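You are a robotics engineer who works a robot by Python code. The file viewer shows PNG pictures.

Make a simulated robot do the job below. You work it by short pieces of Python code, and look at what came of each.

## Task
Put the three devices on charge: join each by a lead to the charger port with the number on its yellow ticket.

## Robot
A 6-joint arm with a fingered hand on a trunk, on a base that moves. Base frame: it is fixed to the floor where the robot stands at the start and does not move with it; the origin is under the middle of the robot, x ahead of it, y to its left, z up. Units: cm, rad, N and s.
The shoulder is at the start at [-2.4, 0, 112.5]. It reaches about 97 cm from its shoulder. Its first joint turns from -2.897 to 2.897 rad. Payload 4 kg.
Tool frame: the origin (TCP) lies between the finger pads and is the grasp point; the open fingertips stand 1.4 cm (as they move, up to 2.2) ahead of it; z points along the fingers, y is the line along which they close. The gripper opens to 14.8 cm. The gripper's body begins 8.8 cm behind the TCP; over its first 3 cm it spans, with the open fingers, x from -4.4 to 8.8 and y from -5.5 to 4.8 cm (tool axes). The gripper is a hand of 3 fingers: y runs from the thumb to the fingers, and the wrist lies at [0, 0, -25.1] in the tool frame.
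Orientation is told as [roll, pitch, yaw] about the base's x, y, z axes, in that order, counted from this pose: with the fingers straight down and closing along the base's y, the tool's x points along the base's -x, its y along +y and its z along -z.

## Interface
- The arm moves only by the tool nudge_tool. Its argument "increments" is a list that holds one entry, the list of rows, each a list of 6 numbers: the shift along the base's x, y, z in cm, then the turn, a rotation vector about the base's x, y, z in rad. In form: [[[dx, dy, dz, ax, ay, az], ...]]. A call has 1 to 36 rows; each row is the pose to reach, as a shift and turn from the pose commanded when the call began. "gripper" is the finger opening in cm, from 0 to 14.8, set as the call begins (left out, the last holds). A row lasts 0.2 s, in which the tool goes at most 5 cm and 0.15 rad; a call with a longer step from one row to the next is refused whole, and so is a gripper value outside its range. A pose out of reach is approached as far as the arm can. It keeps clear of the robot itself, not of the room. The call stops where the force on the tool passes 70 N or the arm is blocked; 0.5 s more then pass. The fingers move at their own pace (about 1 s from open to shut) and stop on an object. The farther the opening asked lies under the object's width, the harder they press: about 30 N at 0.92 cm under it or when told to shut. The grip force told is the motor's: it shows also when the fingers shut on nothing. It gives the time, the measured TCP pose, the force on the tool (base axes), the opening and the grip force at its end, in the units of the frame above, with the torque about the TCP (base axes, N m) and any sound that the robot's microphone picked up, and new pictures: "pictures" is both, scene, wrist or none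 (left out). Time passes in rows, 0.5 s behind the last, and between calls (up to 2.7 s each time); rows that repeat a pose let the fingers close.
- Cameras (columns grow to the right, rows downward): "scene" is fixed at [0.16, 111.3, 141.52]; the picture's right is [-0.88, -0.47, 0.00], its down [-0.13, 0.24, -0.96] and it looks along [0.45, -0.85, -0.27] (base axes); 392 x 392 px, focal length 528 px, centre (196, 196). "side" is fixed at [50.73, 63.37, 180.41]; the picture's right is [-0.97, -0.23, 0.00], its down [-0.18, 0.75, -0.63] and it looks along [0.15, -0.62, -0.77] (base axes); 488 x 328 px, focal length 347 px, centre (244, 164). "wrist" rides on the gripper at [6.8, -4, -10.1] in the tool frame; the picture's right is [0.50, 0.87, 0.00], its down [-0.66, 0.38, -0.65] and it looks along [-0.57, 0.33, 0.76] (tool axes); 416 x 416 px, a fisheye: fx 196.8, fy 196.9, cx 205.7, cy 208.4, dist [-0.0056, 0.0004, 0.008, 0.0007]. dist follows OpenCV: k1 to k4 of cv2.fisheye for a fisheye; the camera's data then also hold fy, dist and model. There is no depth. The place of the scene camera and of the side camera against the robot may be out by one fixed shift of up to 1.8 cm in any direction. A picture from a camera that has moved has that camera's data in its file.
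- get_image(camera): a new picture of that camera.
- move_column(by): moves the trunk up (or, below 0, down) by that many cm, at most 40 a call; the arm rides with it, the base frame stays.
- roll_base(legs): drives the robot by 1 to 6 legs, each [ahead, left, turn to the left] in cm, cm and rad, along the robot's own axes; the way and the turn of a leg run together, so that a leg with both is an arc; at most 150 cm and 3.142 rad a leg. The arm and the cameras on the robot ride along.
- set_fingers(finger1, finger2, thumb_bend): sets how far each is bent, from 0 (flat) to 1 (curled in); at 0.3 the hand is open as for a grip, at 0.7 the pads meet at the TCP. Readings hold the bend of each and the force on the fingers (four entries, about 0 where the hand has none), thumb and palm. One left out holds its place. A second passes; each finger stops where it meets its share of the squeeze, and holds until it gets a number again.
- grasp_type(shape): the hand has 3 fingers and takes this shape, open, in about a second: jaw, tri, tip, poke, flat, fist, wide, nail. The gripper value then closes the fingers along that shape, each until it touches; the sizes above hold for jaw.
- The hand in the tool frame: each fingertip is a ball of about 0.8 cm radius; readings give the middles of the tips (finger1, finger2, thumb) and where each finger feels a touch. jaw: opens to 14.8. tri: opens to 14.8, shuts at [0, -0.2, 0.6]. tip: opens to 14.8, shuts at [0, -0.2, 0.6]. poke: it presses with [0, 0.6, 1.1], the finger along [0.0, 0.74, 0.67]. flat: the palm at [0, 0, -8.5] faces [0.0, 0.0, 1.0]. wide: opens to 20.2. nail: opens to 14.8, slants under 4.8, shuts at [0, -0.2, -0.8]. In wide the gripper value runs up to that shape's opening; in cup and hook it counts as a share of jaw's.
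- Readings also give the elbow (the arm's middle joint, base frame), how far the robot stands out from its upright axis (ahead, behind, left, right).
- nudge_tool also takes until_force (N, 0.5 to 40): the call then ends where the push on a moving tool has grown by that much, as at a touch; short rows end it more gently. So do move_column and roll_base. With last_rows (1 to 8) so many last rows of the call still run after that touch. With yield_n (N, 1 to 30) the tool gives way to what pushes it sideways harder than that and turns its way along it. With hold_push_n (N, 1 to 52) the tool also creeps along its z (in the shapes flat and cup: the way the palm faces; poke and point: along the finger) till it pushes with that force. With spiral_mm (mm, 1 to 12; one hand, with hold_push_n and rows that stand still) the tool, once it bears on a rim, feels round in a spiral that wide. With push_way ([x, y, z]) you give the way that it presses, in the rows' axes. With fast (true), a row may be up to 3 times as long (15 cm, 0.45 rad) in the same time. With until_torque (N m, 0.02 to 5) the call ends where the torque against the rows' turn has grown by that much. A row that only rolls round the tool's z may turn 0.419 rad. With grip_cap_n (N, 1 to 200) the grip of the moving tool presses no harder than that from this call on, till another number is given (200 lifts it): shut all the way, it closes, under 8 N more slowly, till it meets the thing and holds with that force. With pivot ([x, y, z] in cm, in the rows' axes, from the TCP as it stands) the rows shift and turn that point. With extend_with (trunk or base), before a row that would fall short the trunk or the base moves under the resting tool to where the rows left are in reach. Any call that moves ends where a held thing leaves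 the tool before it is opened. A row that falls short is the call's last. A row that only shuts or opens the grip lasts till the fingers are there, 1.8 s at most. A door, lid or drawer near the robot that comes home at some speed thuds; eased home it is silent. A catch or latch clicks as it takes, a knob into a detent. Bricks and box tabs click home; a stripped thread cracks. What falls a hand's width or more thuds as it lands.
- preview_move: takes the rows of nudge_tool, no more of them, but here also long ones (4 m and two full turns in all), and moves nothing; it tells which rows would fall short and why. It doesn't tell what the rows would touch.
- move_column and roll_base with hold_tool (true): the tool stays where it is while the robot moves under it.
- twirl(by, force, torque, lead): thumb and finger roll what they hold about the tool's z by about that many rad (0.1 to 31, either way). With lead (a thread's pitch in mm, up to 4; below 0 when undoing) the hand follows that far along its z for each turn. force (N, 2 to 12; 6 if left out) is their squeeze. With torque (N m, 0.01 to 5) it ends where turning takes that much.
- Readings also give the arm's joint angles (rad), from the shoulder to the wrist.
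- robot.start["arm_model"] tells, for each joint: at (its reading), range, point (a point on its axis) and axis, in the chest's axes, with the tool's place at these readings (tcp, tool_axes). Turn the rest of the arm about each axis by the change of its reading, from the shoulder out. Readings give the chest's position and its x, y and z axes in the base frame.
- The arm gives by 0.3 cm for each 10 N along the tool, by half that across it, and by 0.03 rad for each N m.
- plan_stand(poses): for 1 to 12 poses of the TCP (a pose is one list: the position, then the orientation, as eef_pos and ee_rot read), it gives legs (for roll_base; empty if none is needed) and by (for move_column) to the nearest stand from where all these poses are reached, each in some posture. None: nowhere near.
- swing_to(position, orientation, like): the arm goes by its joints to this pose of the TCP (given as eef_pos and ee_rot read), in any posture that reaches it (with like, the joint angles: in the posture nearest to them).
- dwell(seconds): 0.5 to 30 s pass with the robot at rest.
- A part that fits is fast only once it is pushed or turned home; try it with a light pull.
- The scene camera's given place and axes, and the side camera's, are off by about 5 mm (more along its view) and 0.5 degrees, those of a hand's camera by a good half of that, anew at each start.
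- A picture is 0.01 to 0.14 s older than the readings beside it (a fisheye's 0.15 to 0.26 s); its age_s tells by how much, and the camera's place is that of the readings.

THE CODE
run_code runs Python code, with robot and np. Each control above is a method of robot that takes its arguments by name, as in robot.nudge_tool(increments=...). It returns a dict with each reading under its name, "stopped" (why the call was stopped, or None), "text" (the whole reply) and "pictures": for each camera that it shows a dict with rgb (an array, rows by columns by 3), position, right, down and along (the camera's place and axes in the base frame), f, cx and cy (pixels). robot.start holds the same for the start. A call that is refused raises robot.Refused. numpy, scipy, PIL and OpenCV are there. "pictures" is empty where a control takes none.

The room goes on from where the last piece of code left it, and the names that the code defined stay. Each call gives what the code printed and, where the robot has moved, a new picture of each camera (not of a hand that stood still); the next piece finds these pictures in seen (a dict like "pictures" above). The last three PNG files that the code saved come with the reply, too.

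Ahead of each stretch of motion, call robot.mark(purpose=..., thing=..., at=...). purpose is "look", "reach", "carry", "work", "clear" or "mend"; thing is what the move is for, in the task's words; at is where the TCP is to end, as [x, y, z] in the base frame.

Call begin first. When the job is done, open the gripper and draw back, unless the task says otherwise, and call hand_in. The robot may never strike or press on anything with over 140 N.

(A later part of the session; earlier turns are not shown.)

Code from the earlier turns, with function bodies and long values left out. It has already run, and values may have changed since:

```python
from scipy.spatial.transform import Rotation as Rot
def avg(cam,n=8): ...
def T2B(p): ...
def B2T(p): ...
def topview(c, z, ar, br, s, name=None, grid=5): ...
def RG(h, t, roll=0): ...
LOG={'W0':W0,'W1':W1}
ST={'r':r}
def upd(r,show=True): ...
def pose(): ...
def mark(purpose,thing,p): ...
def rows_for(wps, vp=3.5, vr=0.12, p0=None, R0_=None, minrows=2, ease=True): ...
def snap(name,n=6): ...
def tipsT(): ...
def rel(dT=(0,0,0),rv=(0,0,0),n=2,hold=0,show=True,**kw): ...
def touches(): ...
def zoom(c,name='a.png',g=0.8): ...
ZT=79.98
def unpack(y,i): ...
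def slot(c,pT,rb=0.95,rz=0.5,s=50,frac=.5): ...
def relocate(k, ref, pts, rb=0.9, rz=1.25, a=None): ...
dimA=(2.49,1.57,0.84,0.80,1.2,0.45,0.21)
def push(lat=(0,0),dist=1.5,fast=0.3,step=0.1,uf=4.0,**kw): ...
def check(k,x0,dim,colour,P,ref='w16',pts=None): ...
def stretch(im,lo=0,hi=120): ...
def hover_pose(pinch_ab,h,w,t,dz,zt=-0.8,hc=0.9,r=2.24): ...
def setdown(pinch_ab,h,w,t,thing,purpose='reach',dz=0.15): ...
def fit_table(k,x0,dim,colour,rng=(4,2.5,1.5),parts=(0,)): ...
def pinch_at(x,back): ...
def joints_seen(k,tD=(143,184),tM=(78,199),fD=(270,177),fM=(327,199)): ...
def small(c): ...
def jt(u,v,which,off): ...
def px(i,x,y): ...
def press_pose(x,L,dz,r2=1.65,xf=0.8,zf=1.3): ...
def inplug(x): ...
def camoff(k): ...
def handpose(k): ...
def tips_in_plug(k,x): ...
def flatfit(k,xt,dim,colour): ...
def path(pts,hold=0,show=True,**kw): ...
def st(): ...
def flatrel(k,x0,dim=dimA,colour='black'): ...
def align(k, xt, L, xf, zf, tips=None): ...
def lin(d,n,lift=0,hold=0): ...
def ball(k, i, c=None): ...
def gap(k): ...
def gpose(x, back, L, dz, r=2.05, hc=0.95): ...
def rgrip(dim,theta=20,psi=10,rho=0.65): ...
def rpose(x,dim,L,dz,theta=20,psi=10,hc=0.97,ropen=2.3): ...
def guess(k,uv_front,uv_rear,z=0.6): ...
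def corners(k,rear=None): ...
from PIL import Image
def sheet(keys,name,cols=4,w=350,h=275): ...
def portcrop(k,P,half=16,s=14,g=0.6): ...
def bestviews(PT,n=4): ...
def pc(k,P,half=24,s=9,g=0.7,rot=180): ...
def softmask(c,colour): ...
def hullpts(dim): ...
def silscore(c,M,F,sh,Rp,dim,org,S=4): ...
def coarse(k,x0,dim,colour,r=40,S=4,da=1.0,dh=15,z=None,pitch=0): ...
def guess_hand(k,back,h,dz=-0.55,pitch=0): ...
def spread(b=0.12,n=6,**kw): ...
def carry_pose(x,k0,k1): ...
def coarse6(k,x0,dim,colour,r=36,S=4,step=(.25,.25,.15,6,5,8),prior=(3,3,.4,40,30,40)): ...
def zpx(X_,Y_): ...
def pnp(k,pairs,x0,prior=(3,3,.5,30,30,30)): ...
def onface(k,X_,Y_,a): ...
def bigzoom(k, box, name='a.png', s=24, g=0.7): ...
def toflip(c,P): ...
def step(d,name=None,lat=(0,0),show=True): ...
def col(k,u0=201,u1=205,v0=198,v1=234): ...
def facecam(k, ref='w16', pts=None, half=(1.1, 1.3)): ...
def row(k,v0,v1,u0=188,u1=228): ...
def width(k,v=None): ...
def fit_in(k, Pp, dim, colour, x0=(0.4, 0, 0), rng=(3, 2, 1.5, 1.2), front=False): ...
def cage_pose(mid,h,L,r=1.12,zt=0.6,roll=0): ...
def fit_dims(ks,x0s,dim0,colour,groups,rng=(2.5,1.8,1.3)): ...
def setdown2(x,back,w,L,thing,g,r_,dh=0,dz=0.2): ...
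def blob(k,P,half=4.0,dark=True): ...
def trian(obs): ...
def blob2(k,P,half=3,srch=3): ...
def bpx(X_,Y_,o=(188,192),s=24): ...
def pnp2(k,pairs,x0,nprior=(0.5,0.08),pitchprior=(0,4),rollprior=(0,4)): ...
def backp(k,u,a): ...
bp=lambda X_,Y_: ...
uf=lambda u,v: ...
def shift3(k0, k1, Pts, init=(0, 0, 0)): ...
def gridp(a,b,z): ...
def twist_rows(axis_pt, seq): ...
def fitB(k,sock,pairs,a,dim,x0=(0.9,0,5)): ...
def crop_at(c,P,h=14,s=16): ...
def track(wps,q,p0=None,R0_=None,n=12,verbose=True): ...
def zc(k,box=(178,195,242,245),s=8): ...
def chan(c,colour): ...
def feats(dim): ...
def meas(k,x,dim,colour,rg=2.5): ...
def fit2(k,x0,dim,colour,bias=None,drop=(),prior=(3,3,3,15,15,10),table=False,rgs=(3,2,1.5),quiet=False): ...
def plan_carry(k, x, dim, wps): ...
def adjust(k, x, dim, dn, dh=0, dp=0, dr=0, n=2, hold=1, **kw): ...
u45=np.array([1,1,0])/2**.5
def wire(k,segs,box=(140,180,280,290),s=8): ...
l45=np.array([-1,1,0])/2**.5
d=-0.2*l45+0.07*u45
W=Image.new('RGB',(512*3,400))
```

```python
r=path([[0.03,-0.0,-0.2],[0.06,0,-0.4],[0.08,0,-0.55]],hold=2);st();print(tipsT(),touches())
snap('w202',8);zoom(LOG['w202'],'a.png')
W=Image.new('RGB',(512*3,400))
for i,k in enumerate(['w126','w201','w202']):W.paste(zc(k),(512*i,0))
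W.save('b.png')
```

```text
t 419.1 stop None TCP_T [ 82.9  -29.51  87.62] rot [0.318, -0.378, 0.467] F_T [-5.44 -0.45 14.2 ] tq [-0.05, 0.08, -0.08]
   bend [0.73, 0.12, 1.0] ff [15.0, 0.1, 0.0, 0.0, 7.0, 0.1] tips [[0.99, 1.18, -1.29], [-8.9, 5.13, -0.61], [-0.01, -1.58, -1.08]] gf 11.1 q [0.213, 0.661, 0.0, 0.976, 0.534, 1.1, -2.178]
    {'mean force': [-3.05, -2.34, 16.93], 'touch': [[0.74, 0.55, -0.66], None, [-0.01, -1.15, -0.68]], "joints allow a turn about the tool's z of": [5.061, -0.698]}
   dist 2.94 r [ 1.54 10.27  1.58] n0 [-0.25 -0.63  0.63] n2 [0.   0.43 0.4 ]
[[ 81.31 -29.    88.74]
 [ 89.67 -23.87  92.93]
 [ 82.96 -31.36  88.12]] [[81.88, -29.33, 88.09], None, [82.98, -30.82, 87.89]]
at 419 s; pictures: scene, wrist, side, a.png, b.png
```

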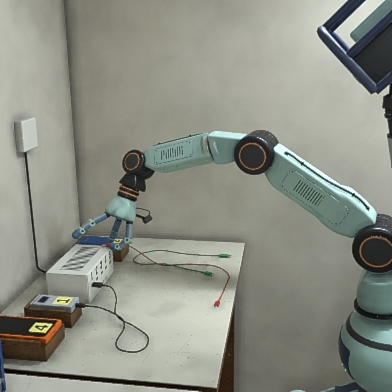

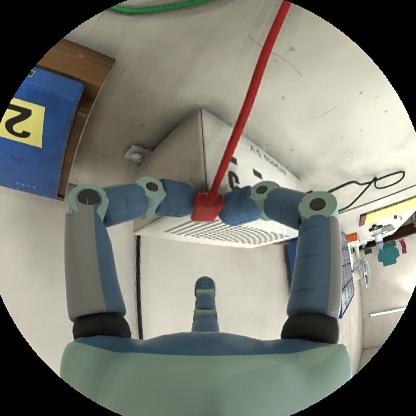

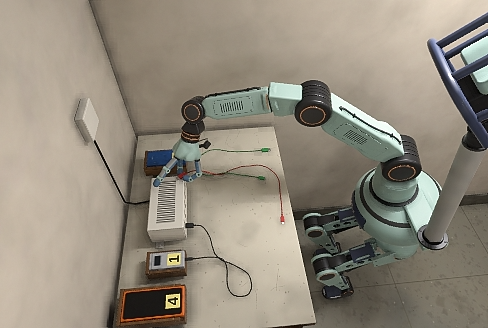

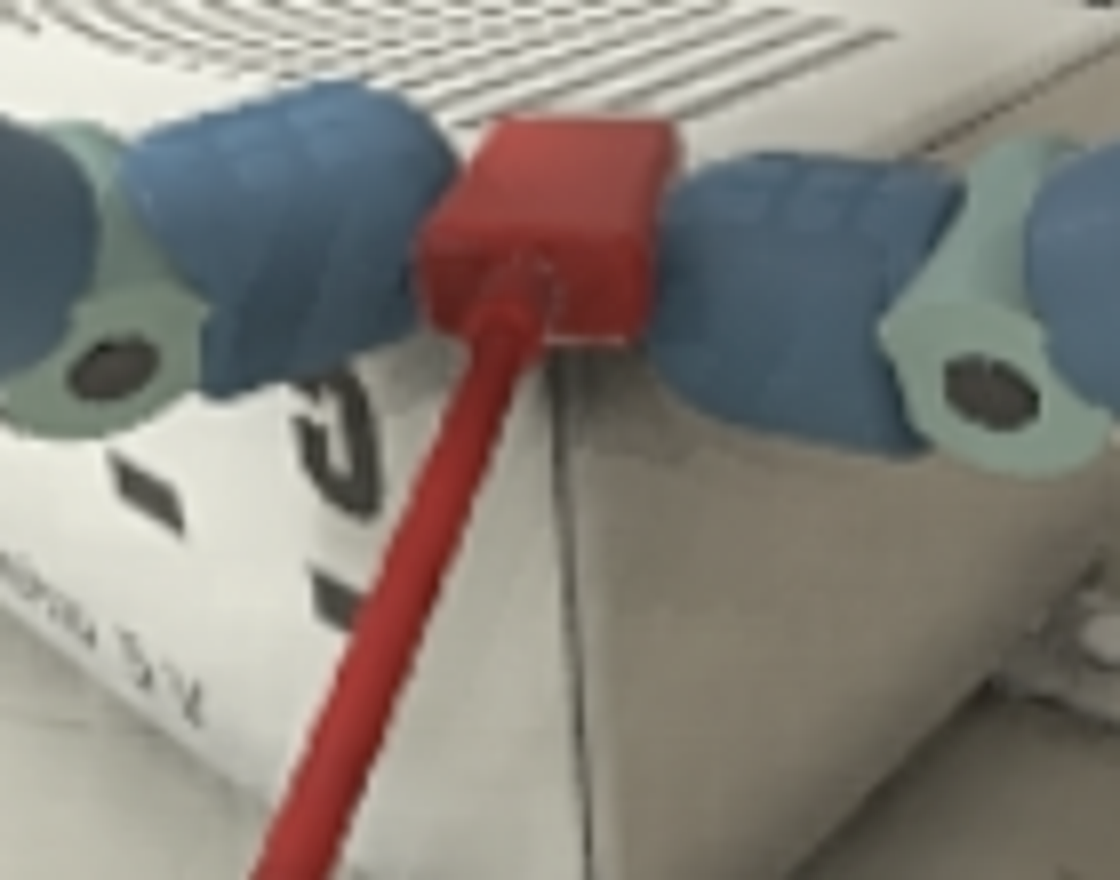

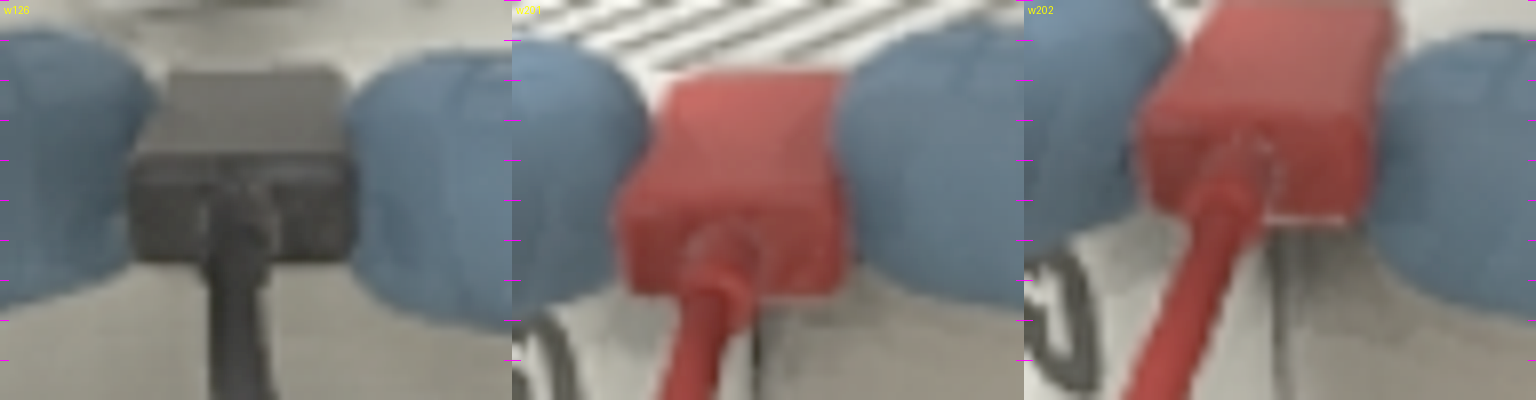

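```python
r=path([[-0.15,0.03,0.1],[-0.3,0.06,0.15],[-0.42,0.08,0.15]],hold=1);st();print(tipsT(),touches())
snap('w203',8);zoom(LOG['w203'],'a.png')
```

```text
t 420.2 stop None TCP_T [ 82.66 -29.45  87.61] rot [0.314, -0.381, 0.468] F_T [ 2.75 -3.38 11.6 ] tq [-0.05, 0.1, 0.01]
   bend [0.74, 0.12, 1.0] ff [13.5, 0.0, 0.0, 0.0, 9.2, 0.0] tips [[0.9, 1.15, -1.31], [-8.9, 5.13, -0.61], [-0.01, -1.58, -1.08]] gf 11.0 q [0.215, 0.651, 0.0, 0.997, 0.538, 1.089, -2.183]
    {'touch': [[0.73, 0.63, -0.69], None, [0.06, -1.13, -0.83]], "joints allow a turn about the tool's z of": [5.061, -0.698]}
   dist 2.89 r [ 1.46 10.27  1.58] n0 [-0.17 -0.52  0.62] n2 [0.07 0.45 0.25]
[[ 81.15 -28.96  88.76]
 [ 89.42 -23.8   92.93]
 [ 82.72 -31.3   88.11]] [[81.63, -29.21, 88.13], None, [82.63, -30.8, 88.0]]
at 420 s; pictures: scene, wrist, side, a.png
```

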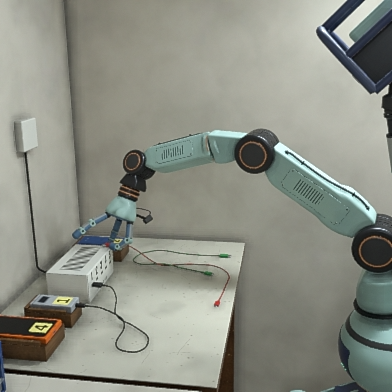

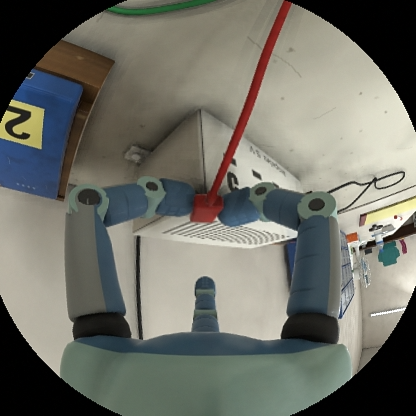

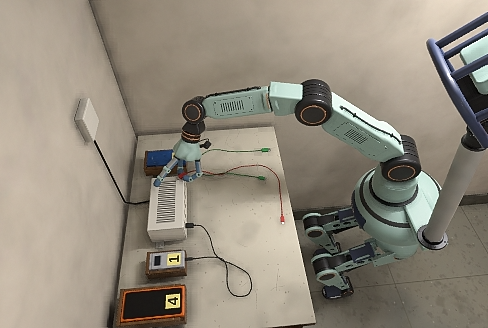

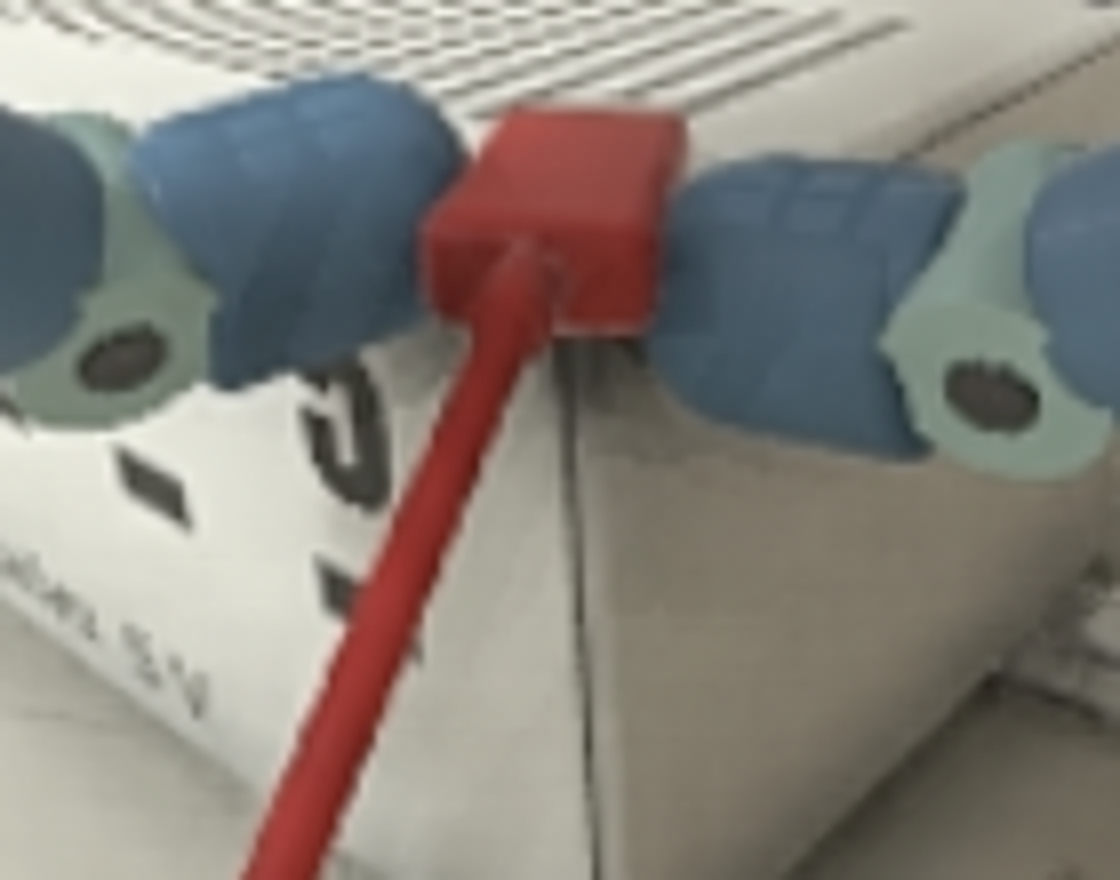

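```python
r=path([[0.05,0,0.35],[0.05,0,0.8],[-0.1,0,1.3],[-0.3,0,1.7]],hold=1);st();print(tipsT(),touches())
snap('w204',8);zoom(LOG['w204'],'a.png')
```

```text
t 421.7 stop None TCP_T [ 82.34 -29.12  88.74] rot [0.321, -0.378, 0.467] F_T [-0.26 -0.44  0.1 ] tq [0.01, -0.01, 0.0]
   bend [0.69, 0.12, 0.57] ff [2.2, 0.0, 0.0, 0.0, 2.0, 0.0] tips [[1.62, 1.03, -0.71], [-8.9, 5.13, -0.61], [0.04, -1.37, -1.1]] gf 2.4 q [0.213, 0.63, 0.0, 1.0, 0.532, 1.107, -2.173]
    {'touch': [[1.2, 0.52, -0.89], None, [0.39, -0.88, -0.89]], "joints allow a turn about the tool's z of": [5.061, -0.698]}
   dist 2.90 r [ 1.92 10.27  1.37] n0 [-0.42 -0.51 -0.18] n2 [0.35 0.49 0.21]
[[ 80.39 -28.63  89.07]
 [ 89.11 -23.49  94.07]
 [ 82.3  -30.79  89.29]] [[80.84, -29.11, 89.23], None, [81.93, -30.3, 89.12]]
at 422 s; pictures: scene, wrist, side, a.png
```

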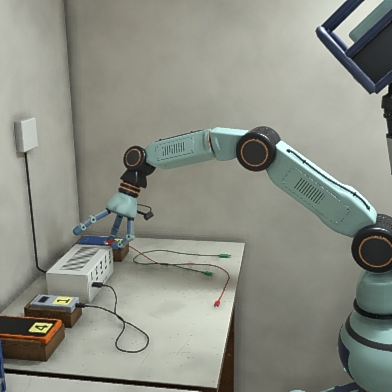

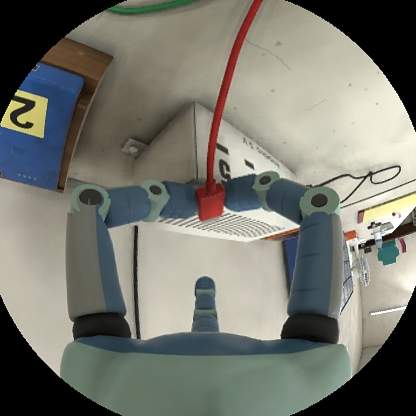

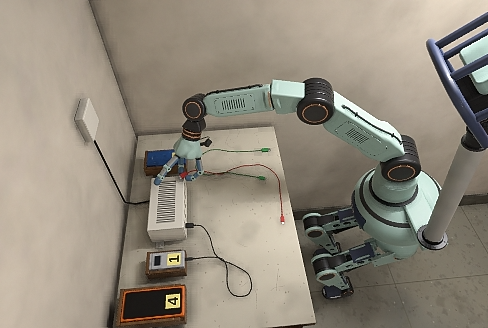

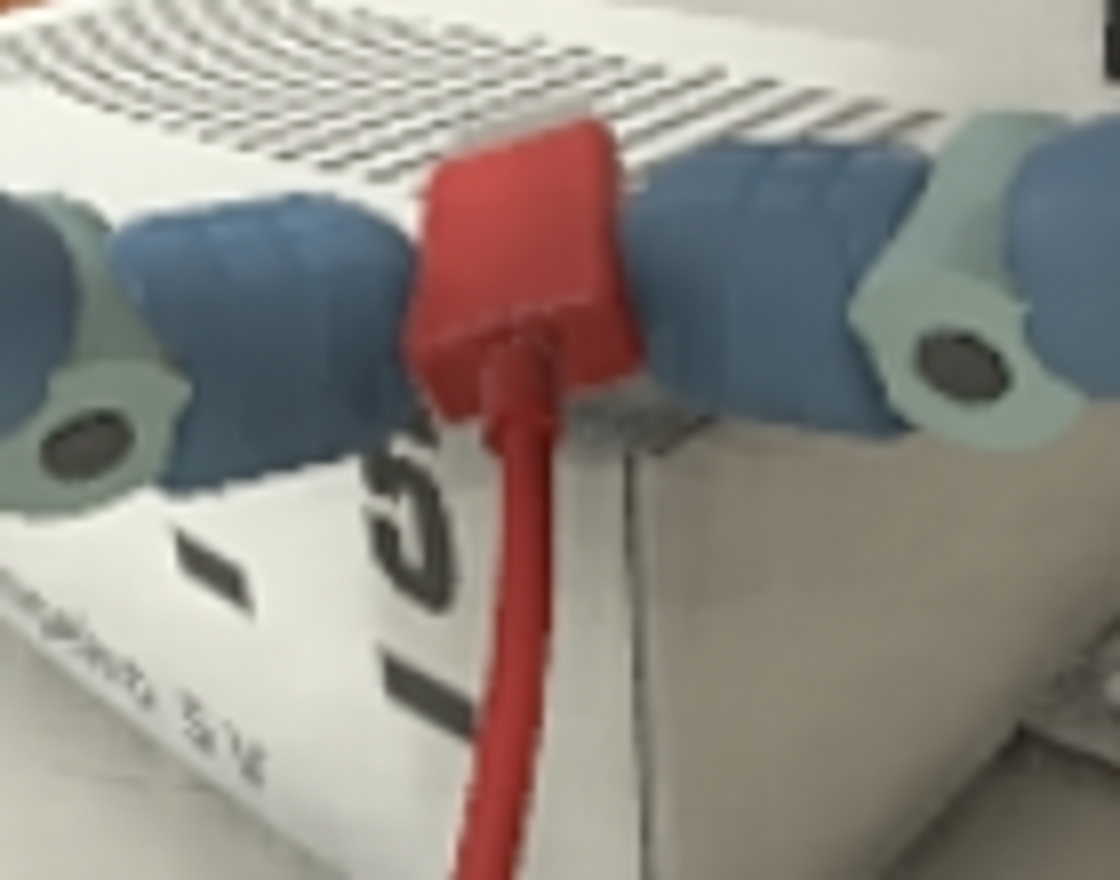

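```python
LOG['s204']=avg('side',8);LOG['sc204']=avg('scene',8)
a=topview(LOG['s204'],80.3,(44,92),(-58,5),16);a.save('a.png')
b=topview(LOG['sc204'],80.3,(44,92),(-58,5),16);b.save('b.png')
x6,im,nose=fit2('w204',[82.7,-28.9,89.6,43,10,-14],dimA,'red',rgs=(5,4,3,2,1.5),drop=('tl','tr'));im.save('c.png');print(tips_in_plug('w204',x6).round(2).tolist())
```

```text
w204 sh [ 82.35 -28.33  89.34] hpr [ 56.23  16.49 -49.48] sd [0.12 0.15 0.11 1.78 1.79 2.21] nose [ 82.78 -27.69  89.57]
   res {'rl': 0.3, 'rr': 0.2, 'bl': 0.9, 'br': -0.7, 'sl': 6.1, 'sr': -2.0, 'fl': -1.9, 'fr': -1.0}
[[-1.45, 0.79, 1.33], [8.72, -3.72, -0.57], [-2.09, -1.35, -0.52]]
at 422 s; pictures: a.png, b.png, c.png
```

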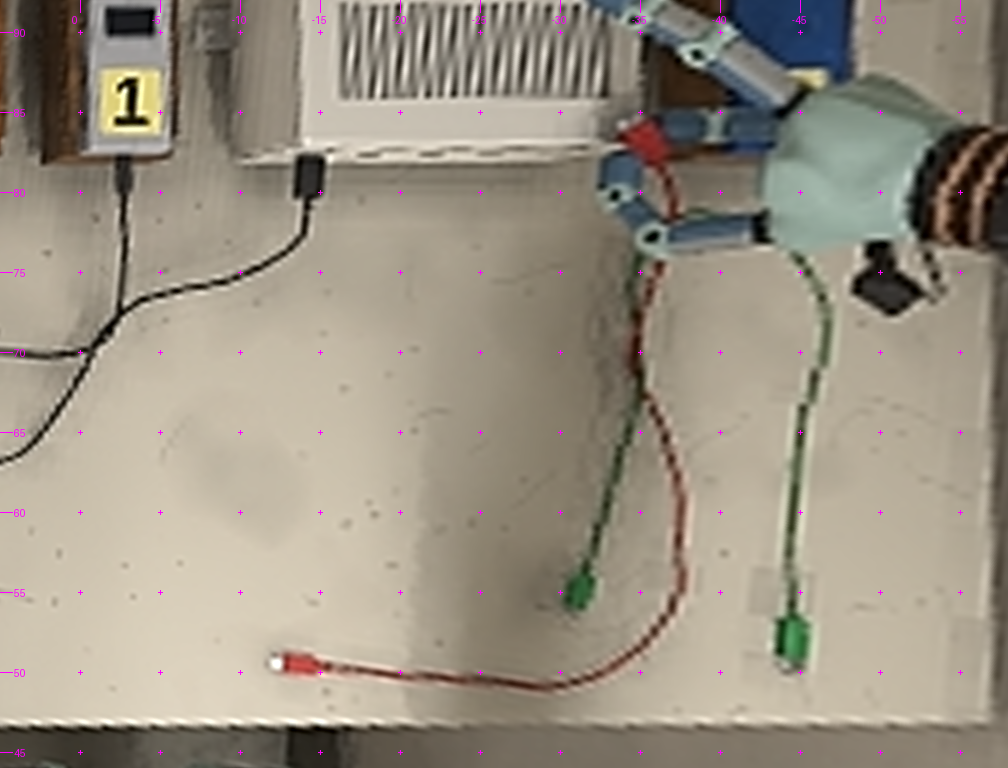

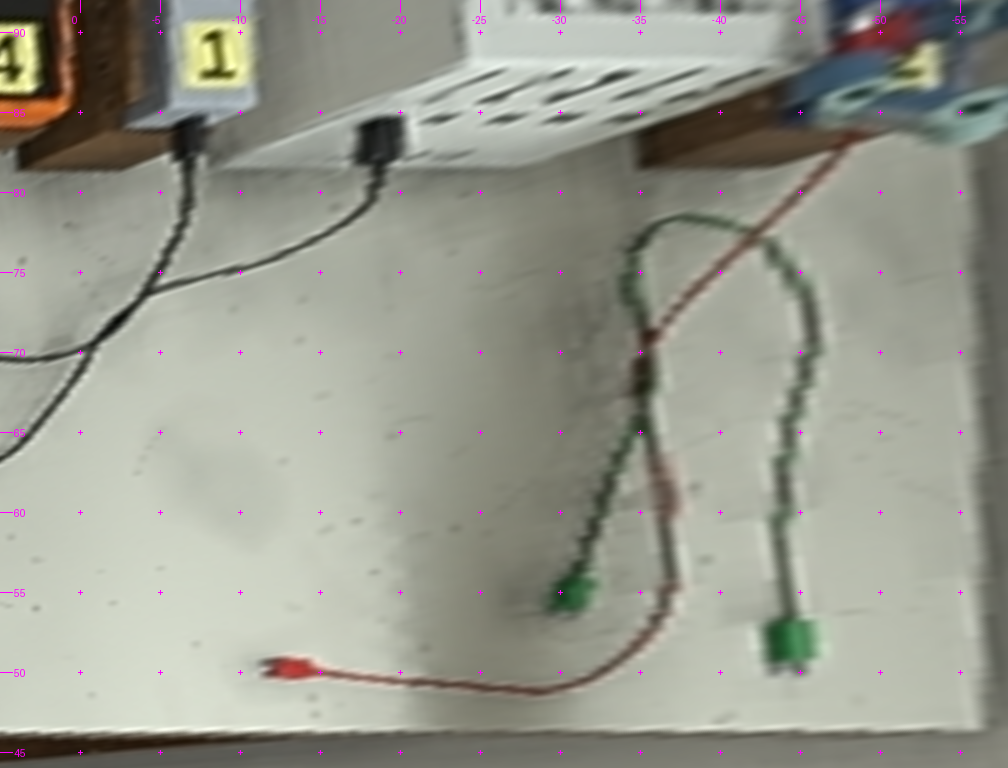

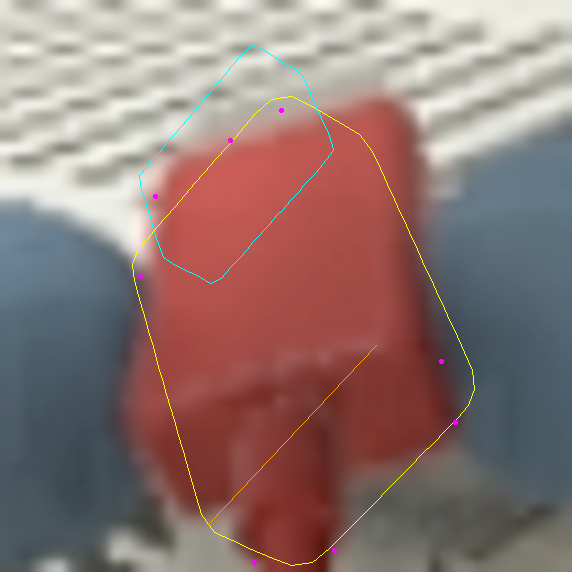

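```python
p,R=pose();t=np.array(ST['r']['fingertips'])
Rn=RG(45,26);mid=T2B([71.3,-24.0,0]);m=(t[0]+t[2])/2
pe=mid-Rn@m;pe[2]=ZT+0.85+0.25-(Rn@t[0])[2]
mark('mend','red lead, USB plug (restore the squeeze)',pe-[0,0,0.25])
wps=[(p+T2B([-6,3.3,-1.2]),R),(pe+T2B([0.3,-0.2,4.0]),Rn),(pe+[0,0,0.8],Rn),(pe,Rn)]
rows=rows_for(wps,1.7,0.08)
for q in rows:
    Rq=Rot.from_rotvec(q[3:]).as_matrix()@R;pq=p+q[:3];print(B2T(pq+Rq@t[1]).round(1),end=' ')
r=upd(robot.nudge_tool(increments=[rows]));st();print(tipsT(),touches())
snap('w205',6);zoom(LOG['w205'],'a.png')
```

```text
[ 88.7 -23.2  94.1] [ 87.6 -22.7  94. ] [ 86.2 -21.9  93.7] [ 84.8 -21.2  93.4] [ 83.5 -20.4  93. ] [ 82.1 -19.5  92.4] [ 80.5 -18.4  91.6] [ 79.3 -17.5  90.5] [ 78.8 -17.2  89.2] [ 78.6 -17.1  87.5] [ 78.6 -17.1  86.4] [ 78.6 -17.1  85.9] t 424.6 stop None TCP_T [ 72.28 -23.67  80.96] rot [0.237, -0.39, 0.542] F_T [ 0.06 -0.13  0.2 ] tq [0.01, -0.03, 0.02]
   bend [0.69, 0.12, 0.57] ff [1.6, 0.0, 0.1, 0.0, 1.7, 0.0] tips [[1.56, 0.98, -0.61], [-8.9, 5.13, -0.61], [0.01, -1.37, -0.95]] gf 1.6 q [0.115, 0.4, 0.0, 1.66, 0.627, 0.667, -2.405]
    {'touch': [[1.26, 0.47, -0.86], None, [0.4, -0.9, -0.76]], "joints allow a turn about the tool's z of": [5.411, -0.524]}
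   dist 2.84 r [ 1.84 10.27  1.37] n0 [-0.3  -0.51 -0.25] n2 [0.39 0.47 0.19]
[[ 70.4  -23.24  81.13]
 [ 78.66 -17.36  86.01]
 [ 72.37 -25.24  81.51]] [[70.74, -23.74, 81.36], None, [71.94, -24.82, 81.3]]
at 425 s; pictures: scene, wrist, side, a.png
```

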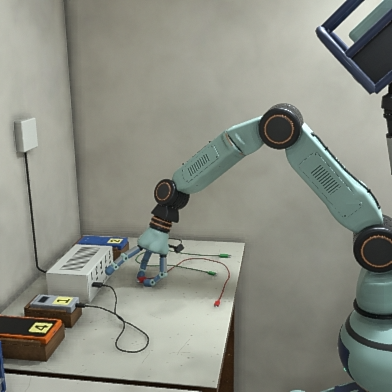

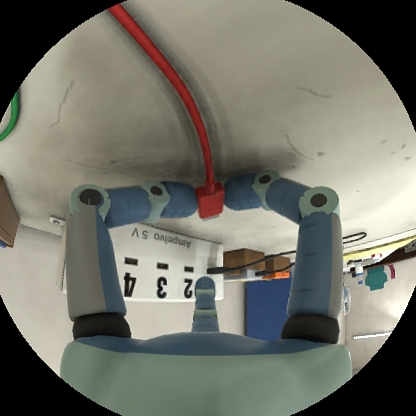

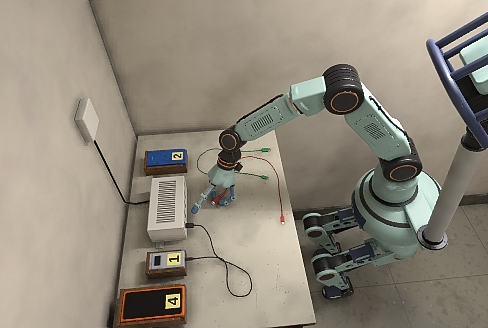

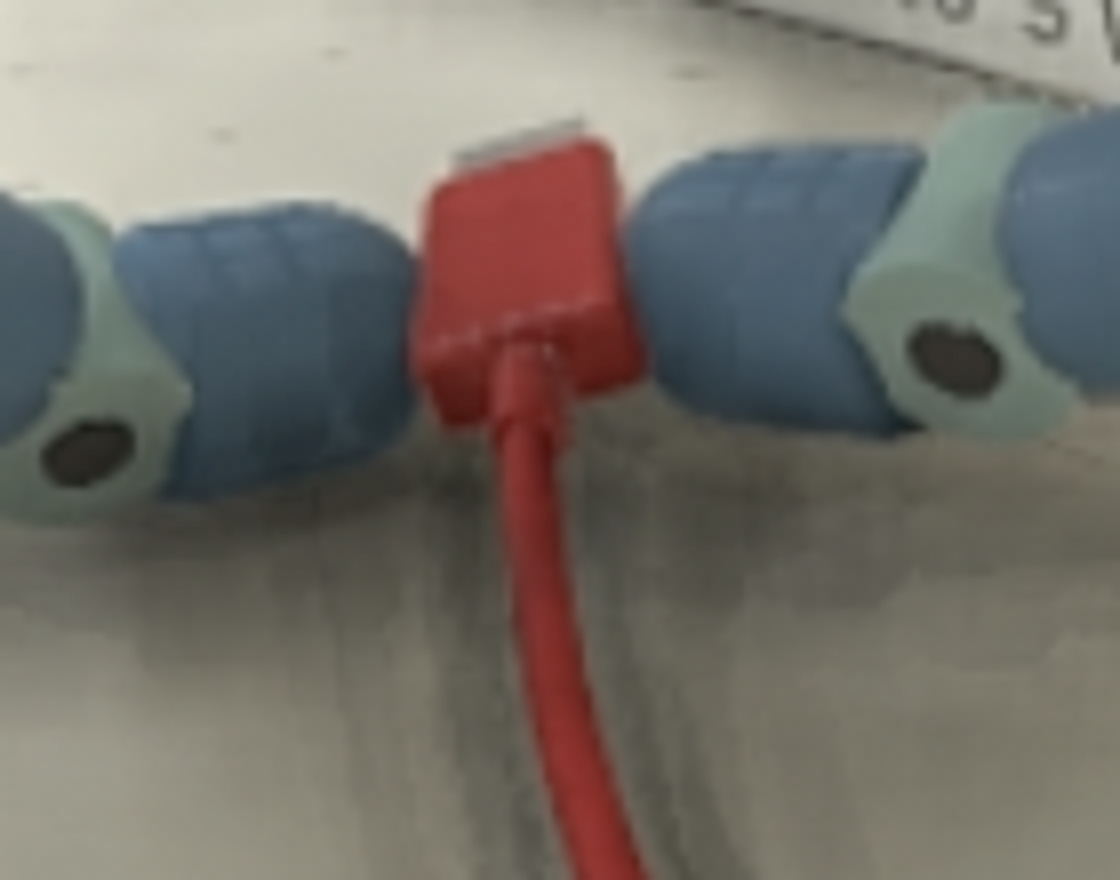

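```python
r=path([[0,0,-0.2],[0,0,-0.35]],show=False);print(r['stopped'],r['contact_force'],tipsT())
r=rel(n=8,gripper=0.7,grip_cap_n=10);st();print(tipsT(),touches())
snap('w206',6);zoom(LOG['w206'],'a.png')
```

```text
stopped in row 2: the held thing left the tool; the commanded pose is now the measured one [1.1, 1.2, 2.9] [[ 70.29 -23.31  80.97]
 [ 78.57 -17.34  85.92]
 [ 72.28 -25.33  81.36]]
t 427.9 stop None TCP_T [ 72.22 -23.66  81.01] rot [0.225, -0.394, 0.546] F_T [ 0.94 -1.28  5.2 ] tq [-0.18, -0.09, 0.02]
   bend [0.72, 0.71, 0.52] ff [0.2, 0.0, 0.0, 0.0, 4.6, 0.1] tips [[1.24, 0.68, -0.88], [-1.41, 0.78, -0.94], [-0.03, -3.03, -0.46]] gf 10.2 q [0.112, 0.396, 0.0, 1.662, 0.618, 0.658, -2.396]
    {'mean force': [-1.78, 2.15, 7.8], 'touch': [None, None, [0.47, -3.41, 0.1]], "joints allow a turn about the tool's z of": [5.411, -0.524]}
   dist 3.94 r [1.41 1.61 3.03] n2 [ 0.5  -0.38  0.56]
[[ 70.63 -23.53  81.47]
 [ 72.97 -22.93  82.56]
 [ 72.98 -26.62  80.81]] [None, None, [72.82, -26.91, 80.04]]
at 428 s; pictures: scene, wrist, side, a.png
```

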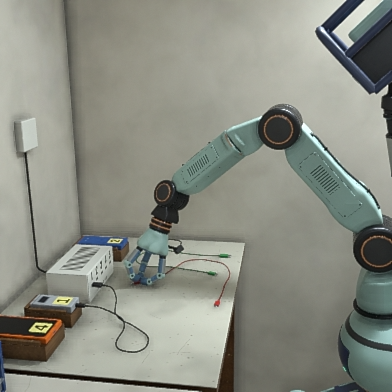

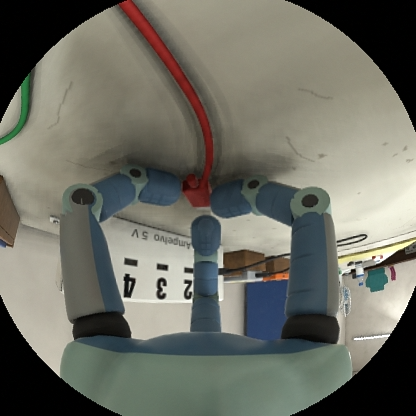

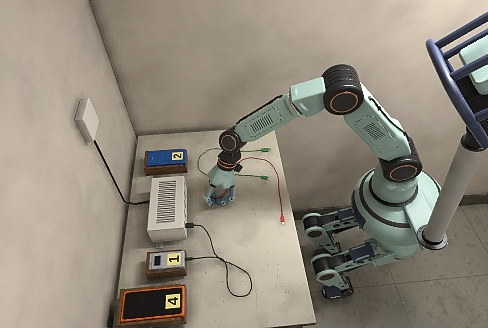

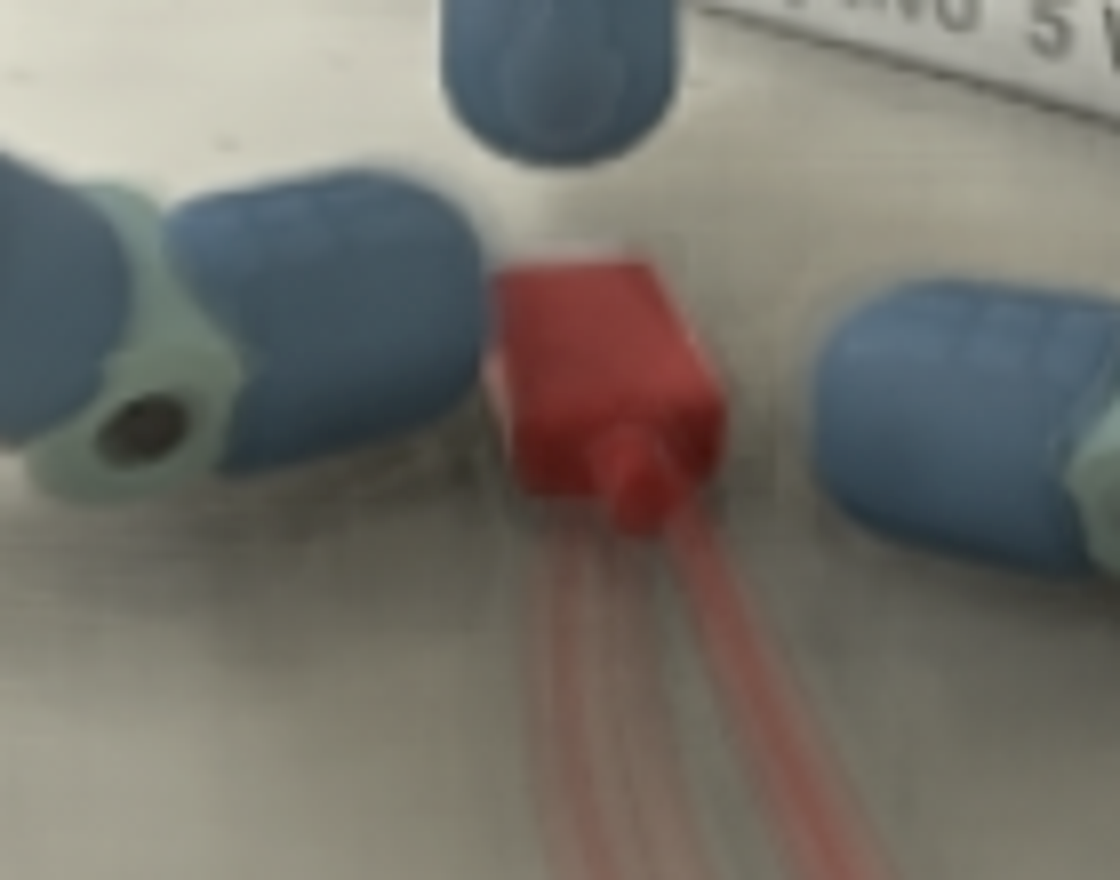

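```python
p,R=pose();mark('mend','red lead, USB plug',p+T2B([0.3,-0.3,0.7]))
r=path([[0.1,-0.1,0.4],[0.25,-0.25,0.7]],hold=3,gripper=3.0);st();print(tipsT(),touches())
snap('w207',6);zoom(LOG['w207'],'a.png')
x=coarse('w207',[72.8,-23.5,52],dimA,'red',da=0.9,dh=10)
x,im=fit_table('w207',x,dimA,'red');im.save('b.png')
print(tips_in_plug('w207',[x[0],x[1],ZT+.42,x[2],0,0]))
```

```text
t 429.3 stop None TCP_T [ 72.66 -23.84  81.34] rot [0.236, -0.389, 0.543] F_T [ 0.03  0.09 -0.3 ] tq [0.03, 0.0, 0.0]
   bend [0.68, 0.68, 0.55] ff [0.0, 0.1, 0.1, 0.1, 0.1, 0.1] tips [[1.91, 1.11, -0.92], [-1.9, 1.09, -0.74], [-0.04, -2.35, -0.79]] gf 0.1 q [0.119, 0.4, 0.0, 1.641, 0.616, 0.682, -2.391]
    {'mean force': [-0.19, -0.12, 0.02], "joints allow a turn about the tool's z of": [5.411, -0.524]}
   dist 3.97 r [2.21 2.19 2.35]
[[ 70.32 -23.46  81.68]
 [ 73.83 -22.68  82.96]
 [ 73.13 -26.27  81.56]] []
coarse [ 73.78 -22.68  47.6 ] 268.5455627441406
w207 shoulder,heading [ 73.93 -22.59  47.58] rms 1.02 63
[[-3.05  2.24  1.31]
 [-0.11  0.17  2.59]
 [-3.23 -1.73  1.18]]
at 429 s; pictures: scene, wrist, side, a.png, b.png
```

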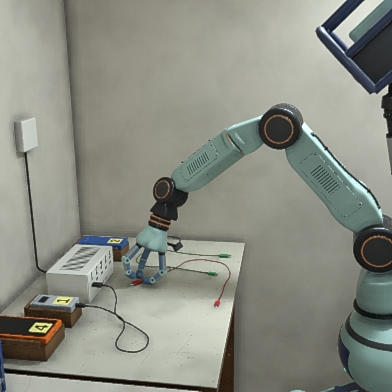

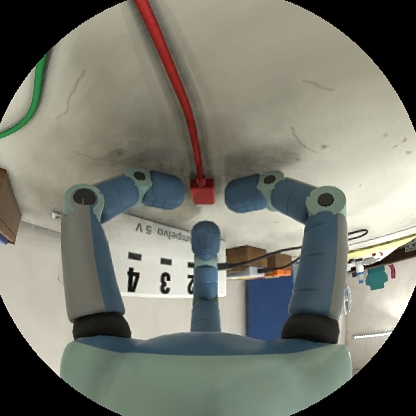

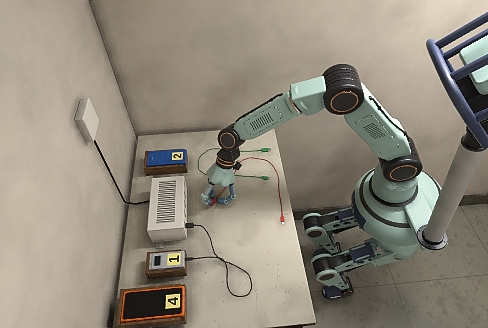

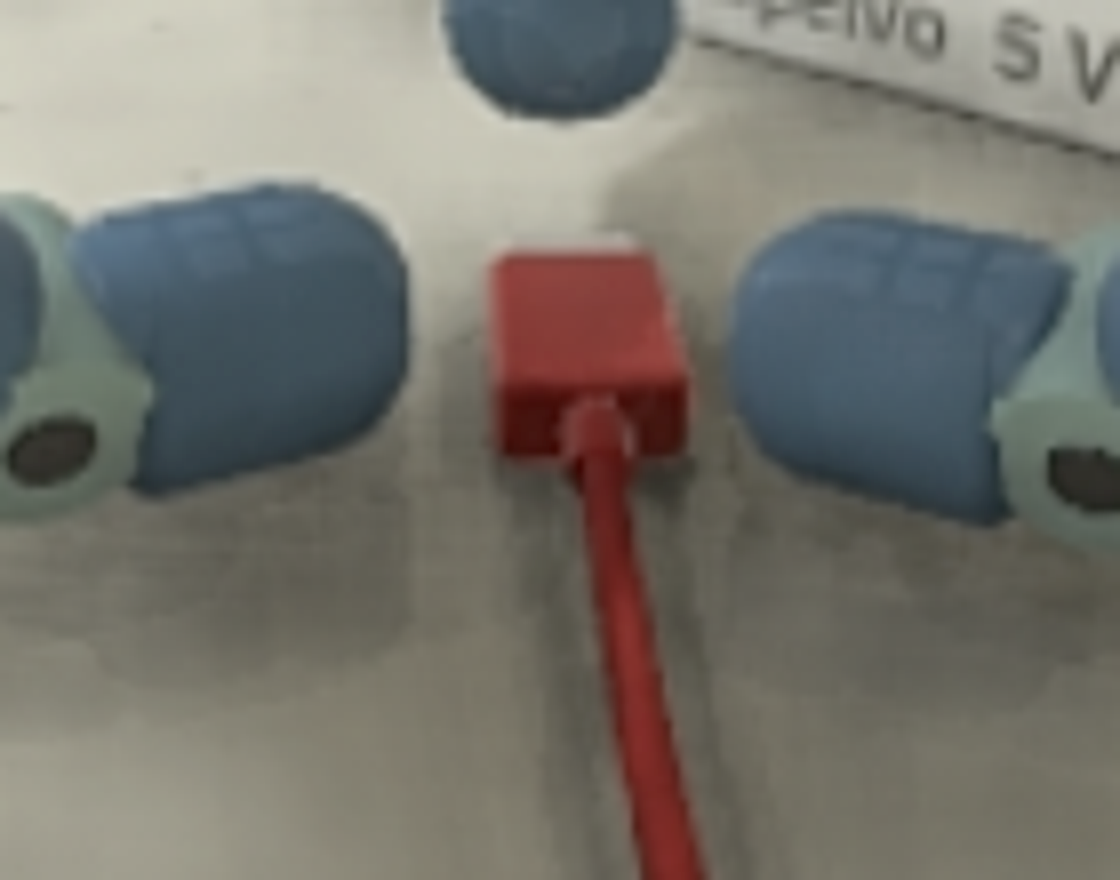

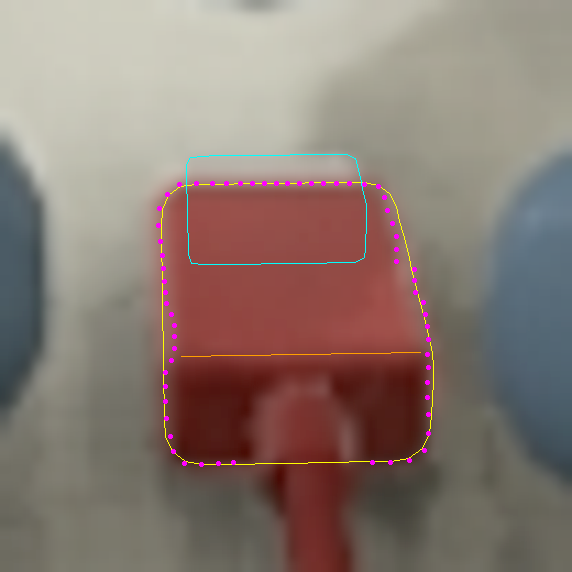

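```python
pe,Rh=hover_pose(pinch_at(x,1.45),x[2],1.57,27,0.3,r=2.28)
mark('reach','red lead, USB plug',pe-[0,0,0.3])
p,R=pose()
rows=rows_for([(pe+[0,0,0.45],Rh),(pe,Rh)],0.6,0.05)
r=upd(robot.nudge_tool(increments=[rows+[rows[-1]]]));st();print(tipsT(),touches())
snap('w208',6);zoom(LOG['w208'],'a.png')
x,im=fit_table('w208',x,dimA,'red');im.save('b.png')
print(tips_in_plug('w208',[x[0],x[1],ZT+.42,x[2],0,0]))
x6,im,nose=fit2('w208',[x[0],x[1],ZT+.42,x[2],0,0],dimA,'red',prior=(3,3,3,15,.5,.5));print(tips_in_plug('w208',x6))
```

```text
t 430.8 stop None TCP_T [ 73.61 -22.6   81.18] rot [0.248, -0.403, 0.59] F_T [ 0.29  0.85 -0.1 ] tq [0.02, -0.02, 0.03]
   bend [0.67, 0.67, 0.55] ff [0.0, 0.0, 0.0, 0.1, 0.0, 0.0] tips [[1.95, 1.19, -0.76], [-1.9, 1.09, -0.74], [-0.04, -2.35, -0.79]] gf 0.0 q [0.108, 0.435, 0.0, 1.595, 0.635, 0.709, -2.438]
    {"joints allow a turn about the tool's z of": [5.411, -0.524]}
   dist 4.06 r [2.28 2.19 2.35]
[[ 71.24 -22.23  81.36]
 [ 74.71 -21.41  82.83]
 [ 74.21 -25.    81.37]] []
w208 shoulder,heading [ 73.93 -22.45  48.63] rms 0.62 64
[[-1.62  2.17  0.88]
 [ 1.28  0.1   2.35]
 [-1.75 -1.89  0.88]]
w208 sh [ 74.03 -22.39  80.35] hpr [47.25  0.29 -0.1 ] sd [0.06 0.07 0.05 0.88 0.4  0.48] nose [ 74.57 -21.8   80.35]
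   res {'rl': -0.1, 'rr': -0.3, 'bl': 0.1, 'br': -0.8, 'tl': 0.4, 'tr': 0.3, 'sl': 0.1, 'sr': 0.2, 'fl': 0.6, 'fr': 1.2}
[[-1.77  2.16  0.95]
 [ 1.18  0.16  2.4 ]
 [-1.8  -1.9   0.94]]
at 431 s; pictures: scene, wrist, side, a.png, b.png
```

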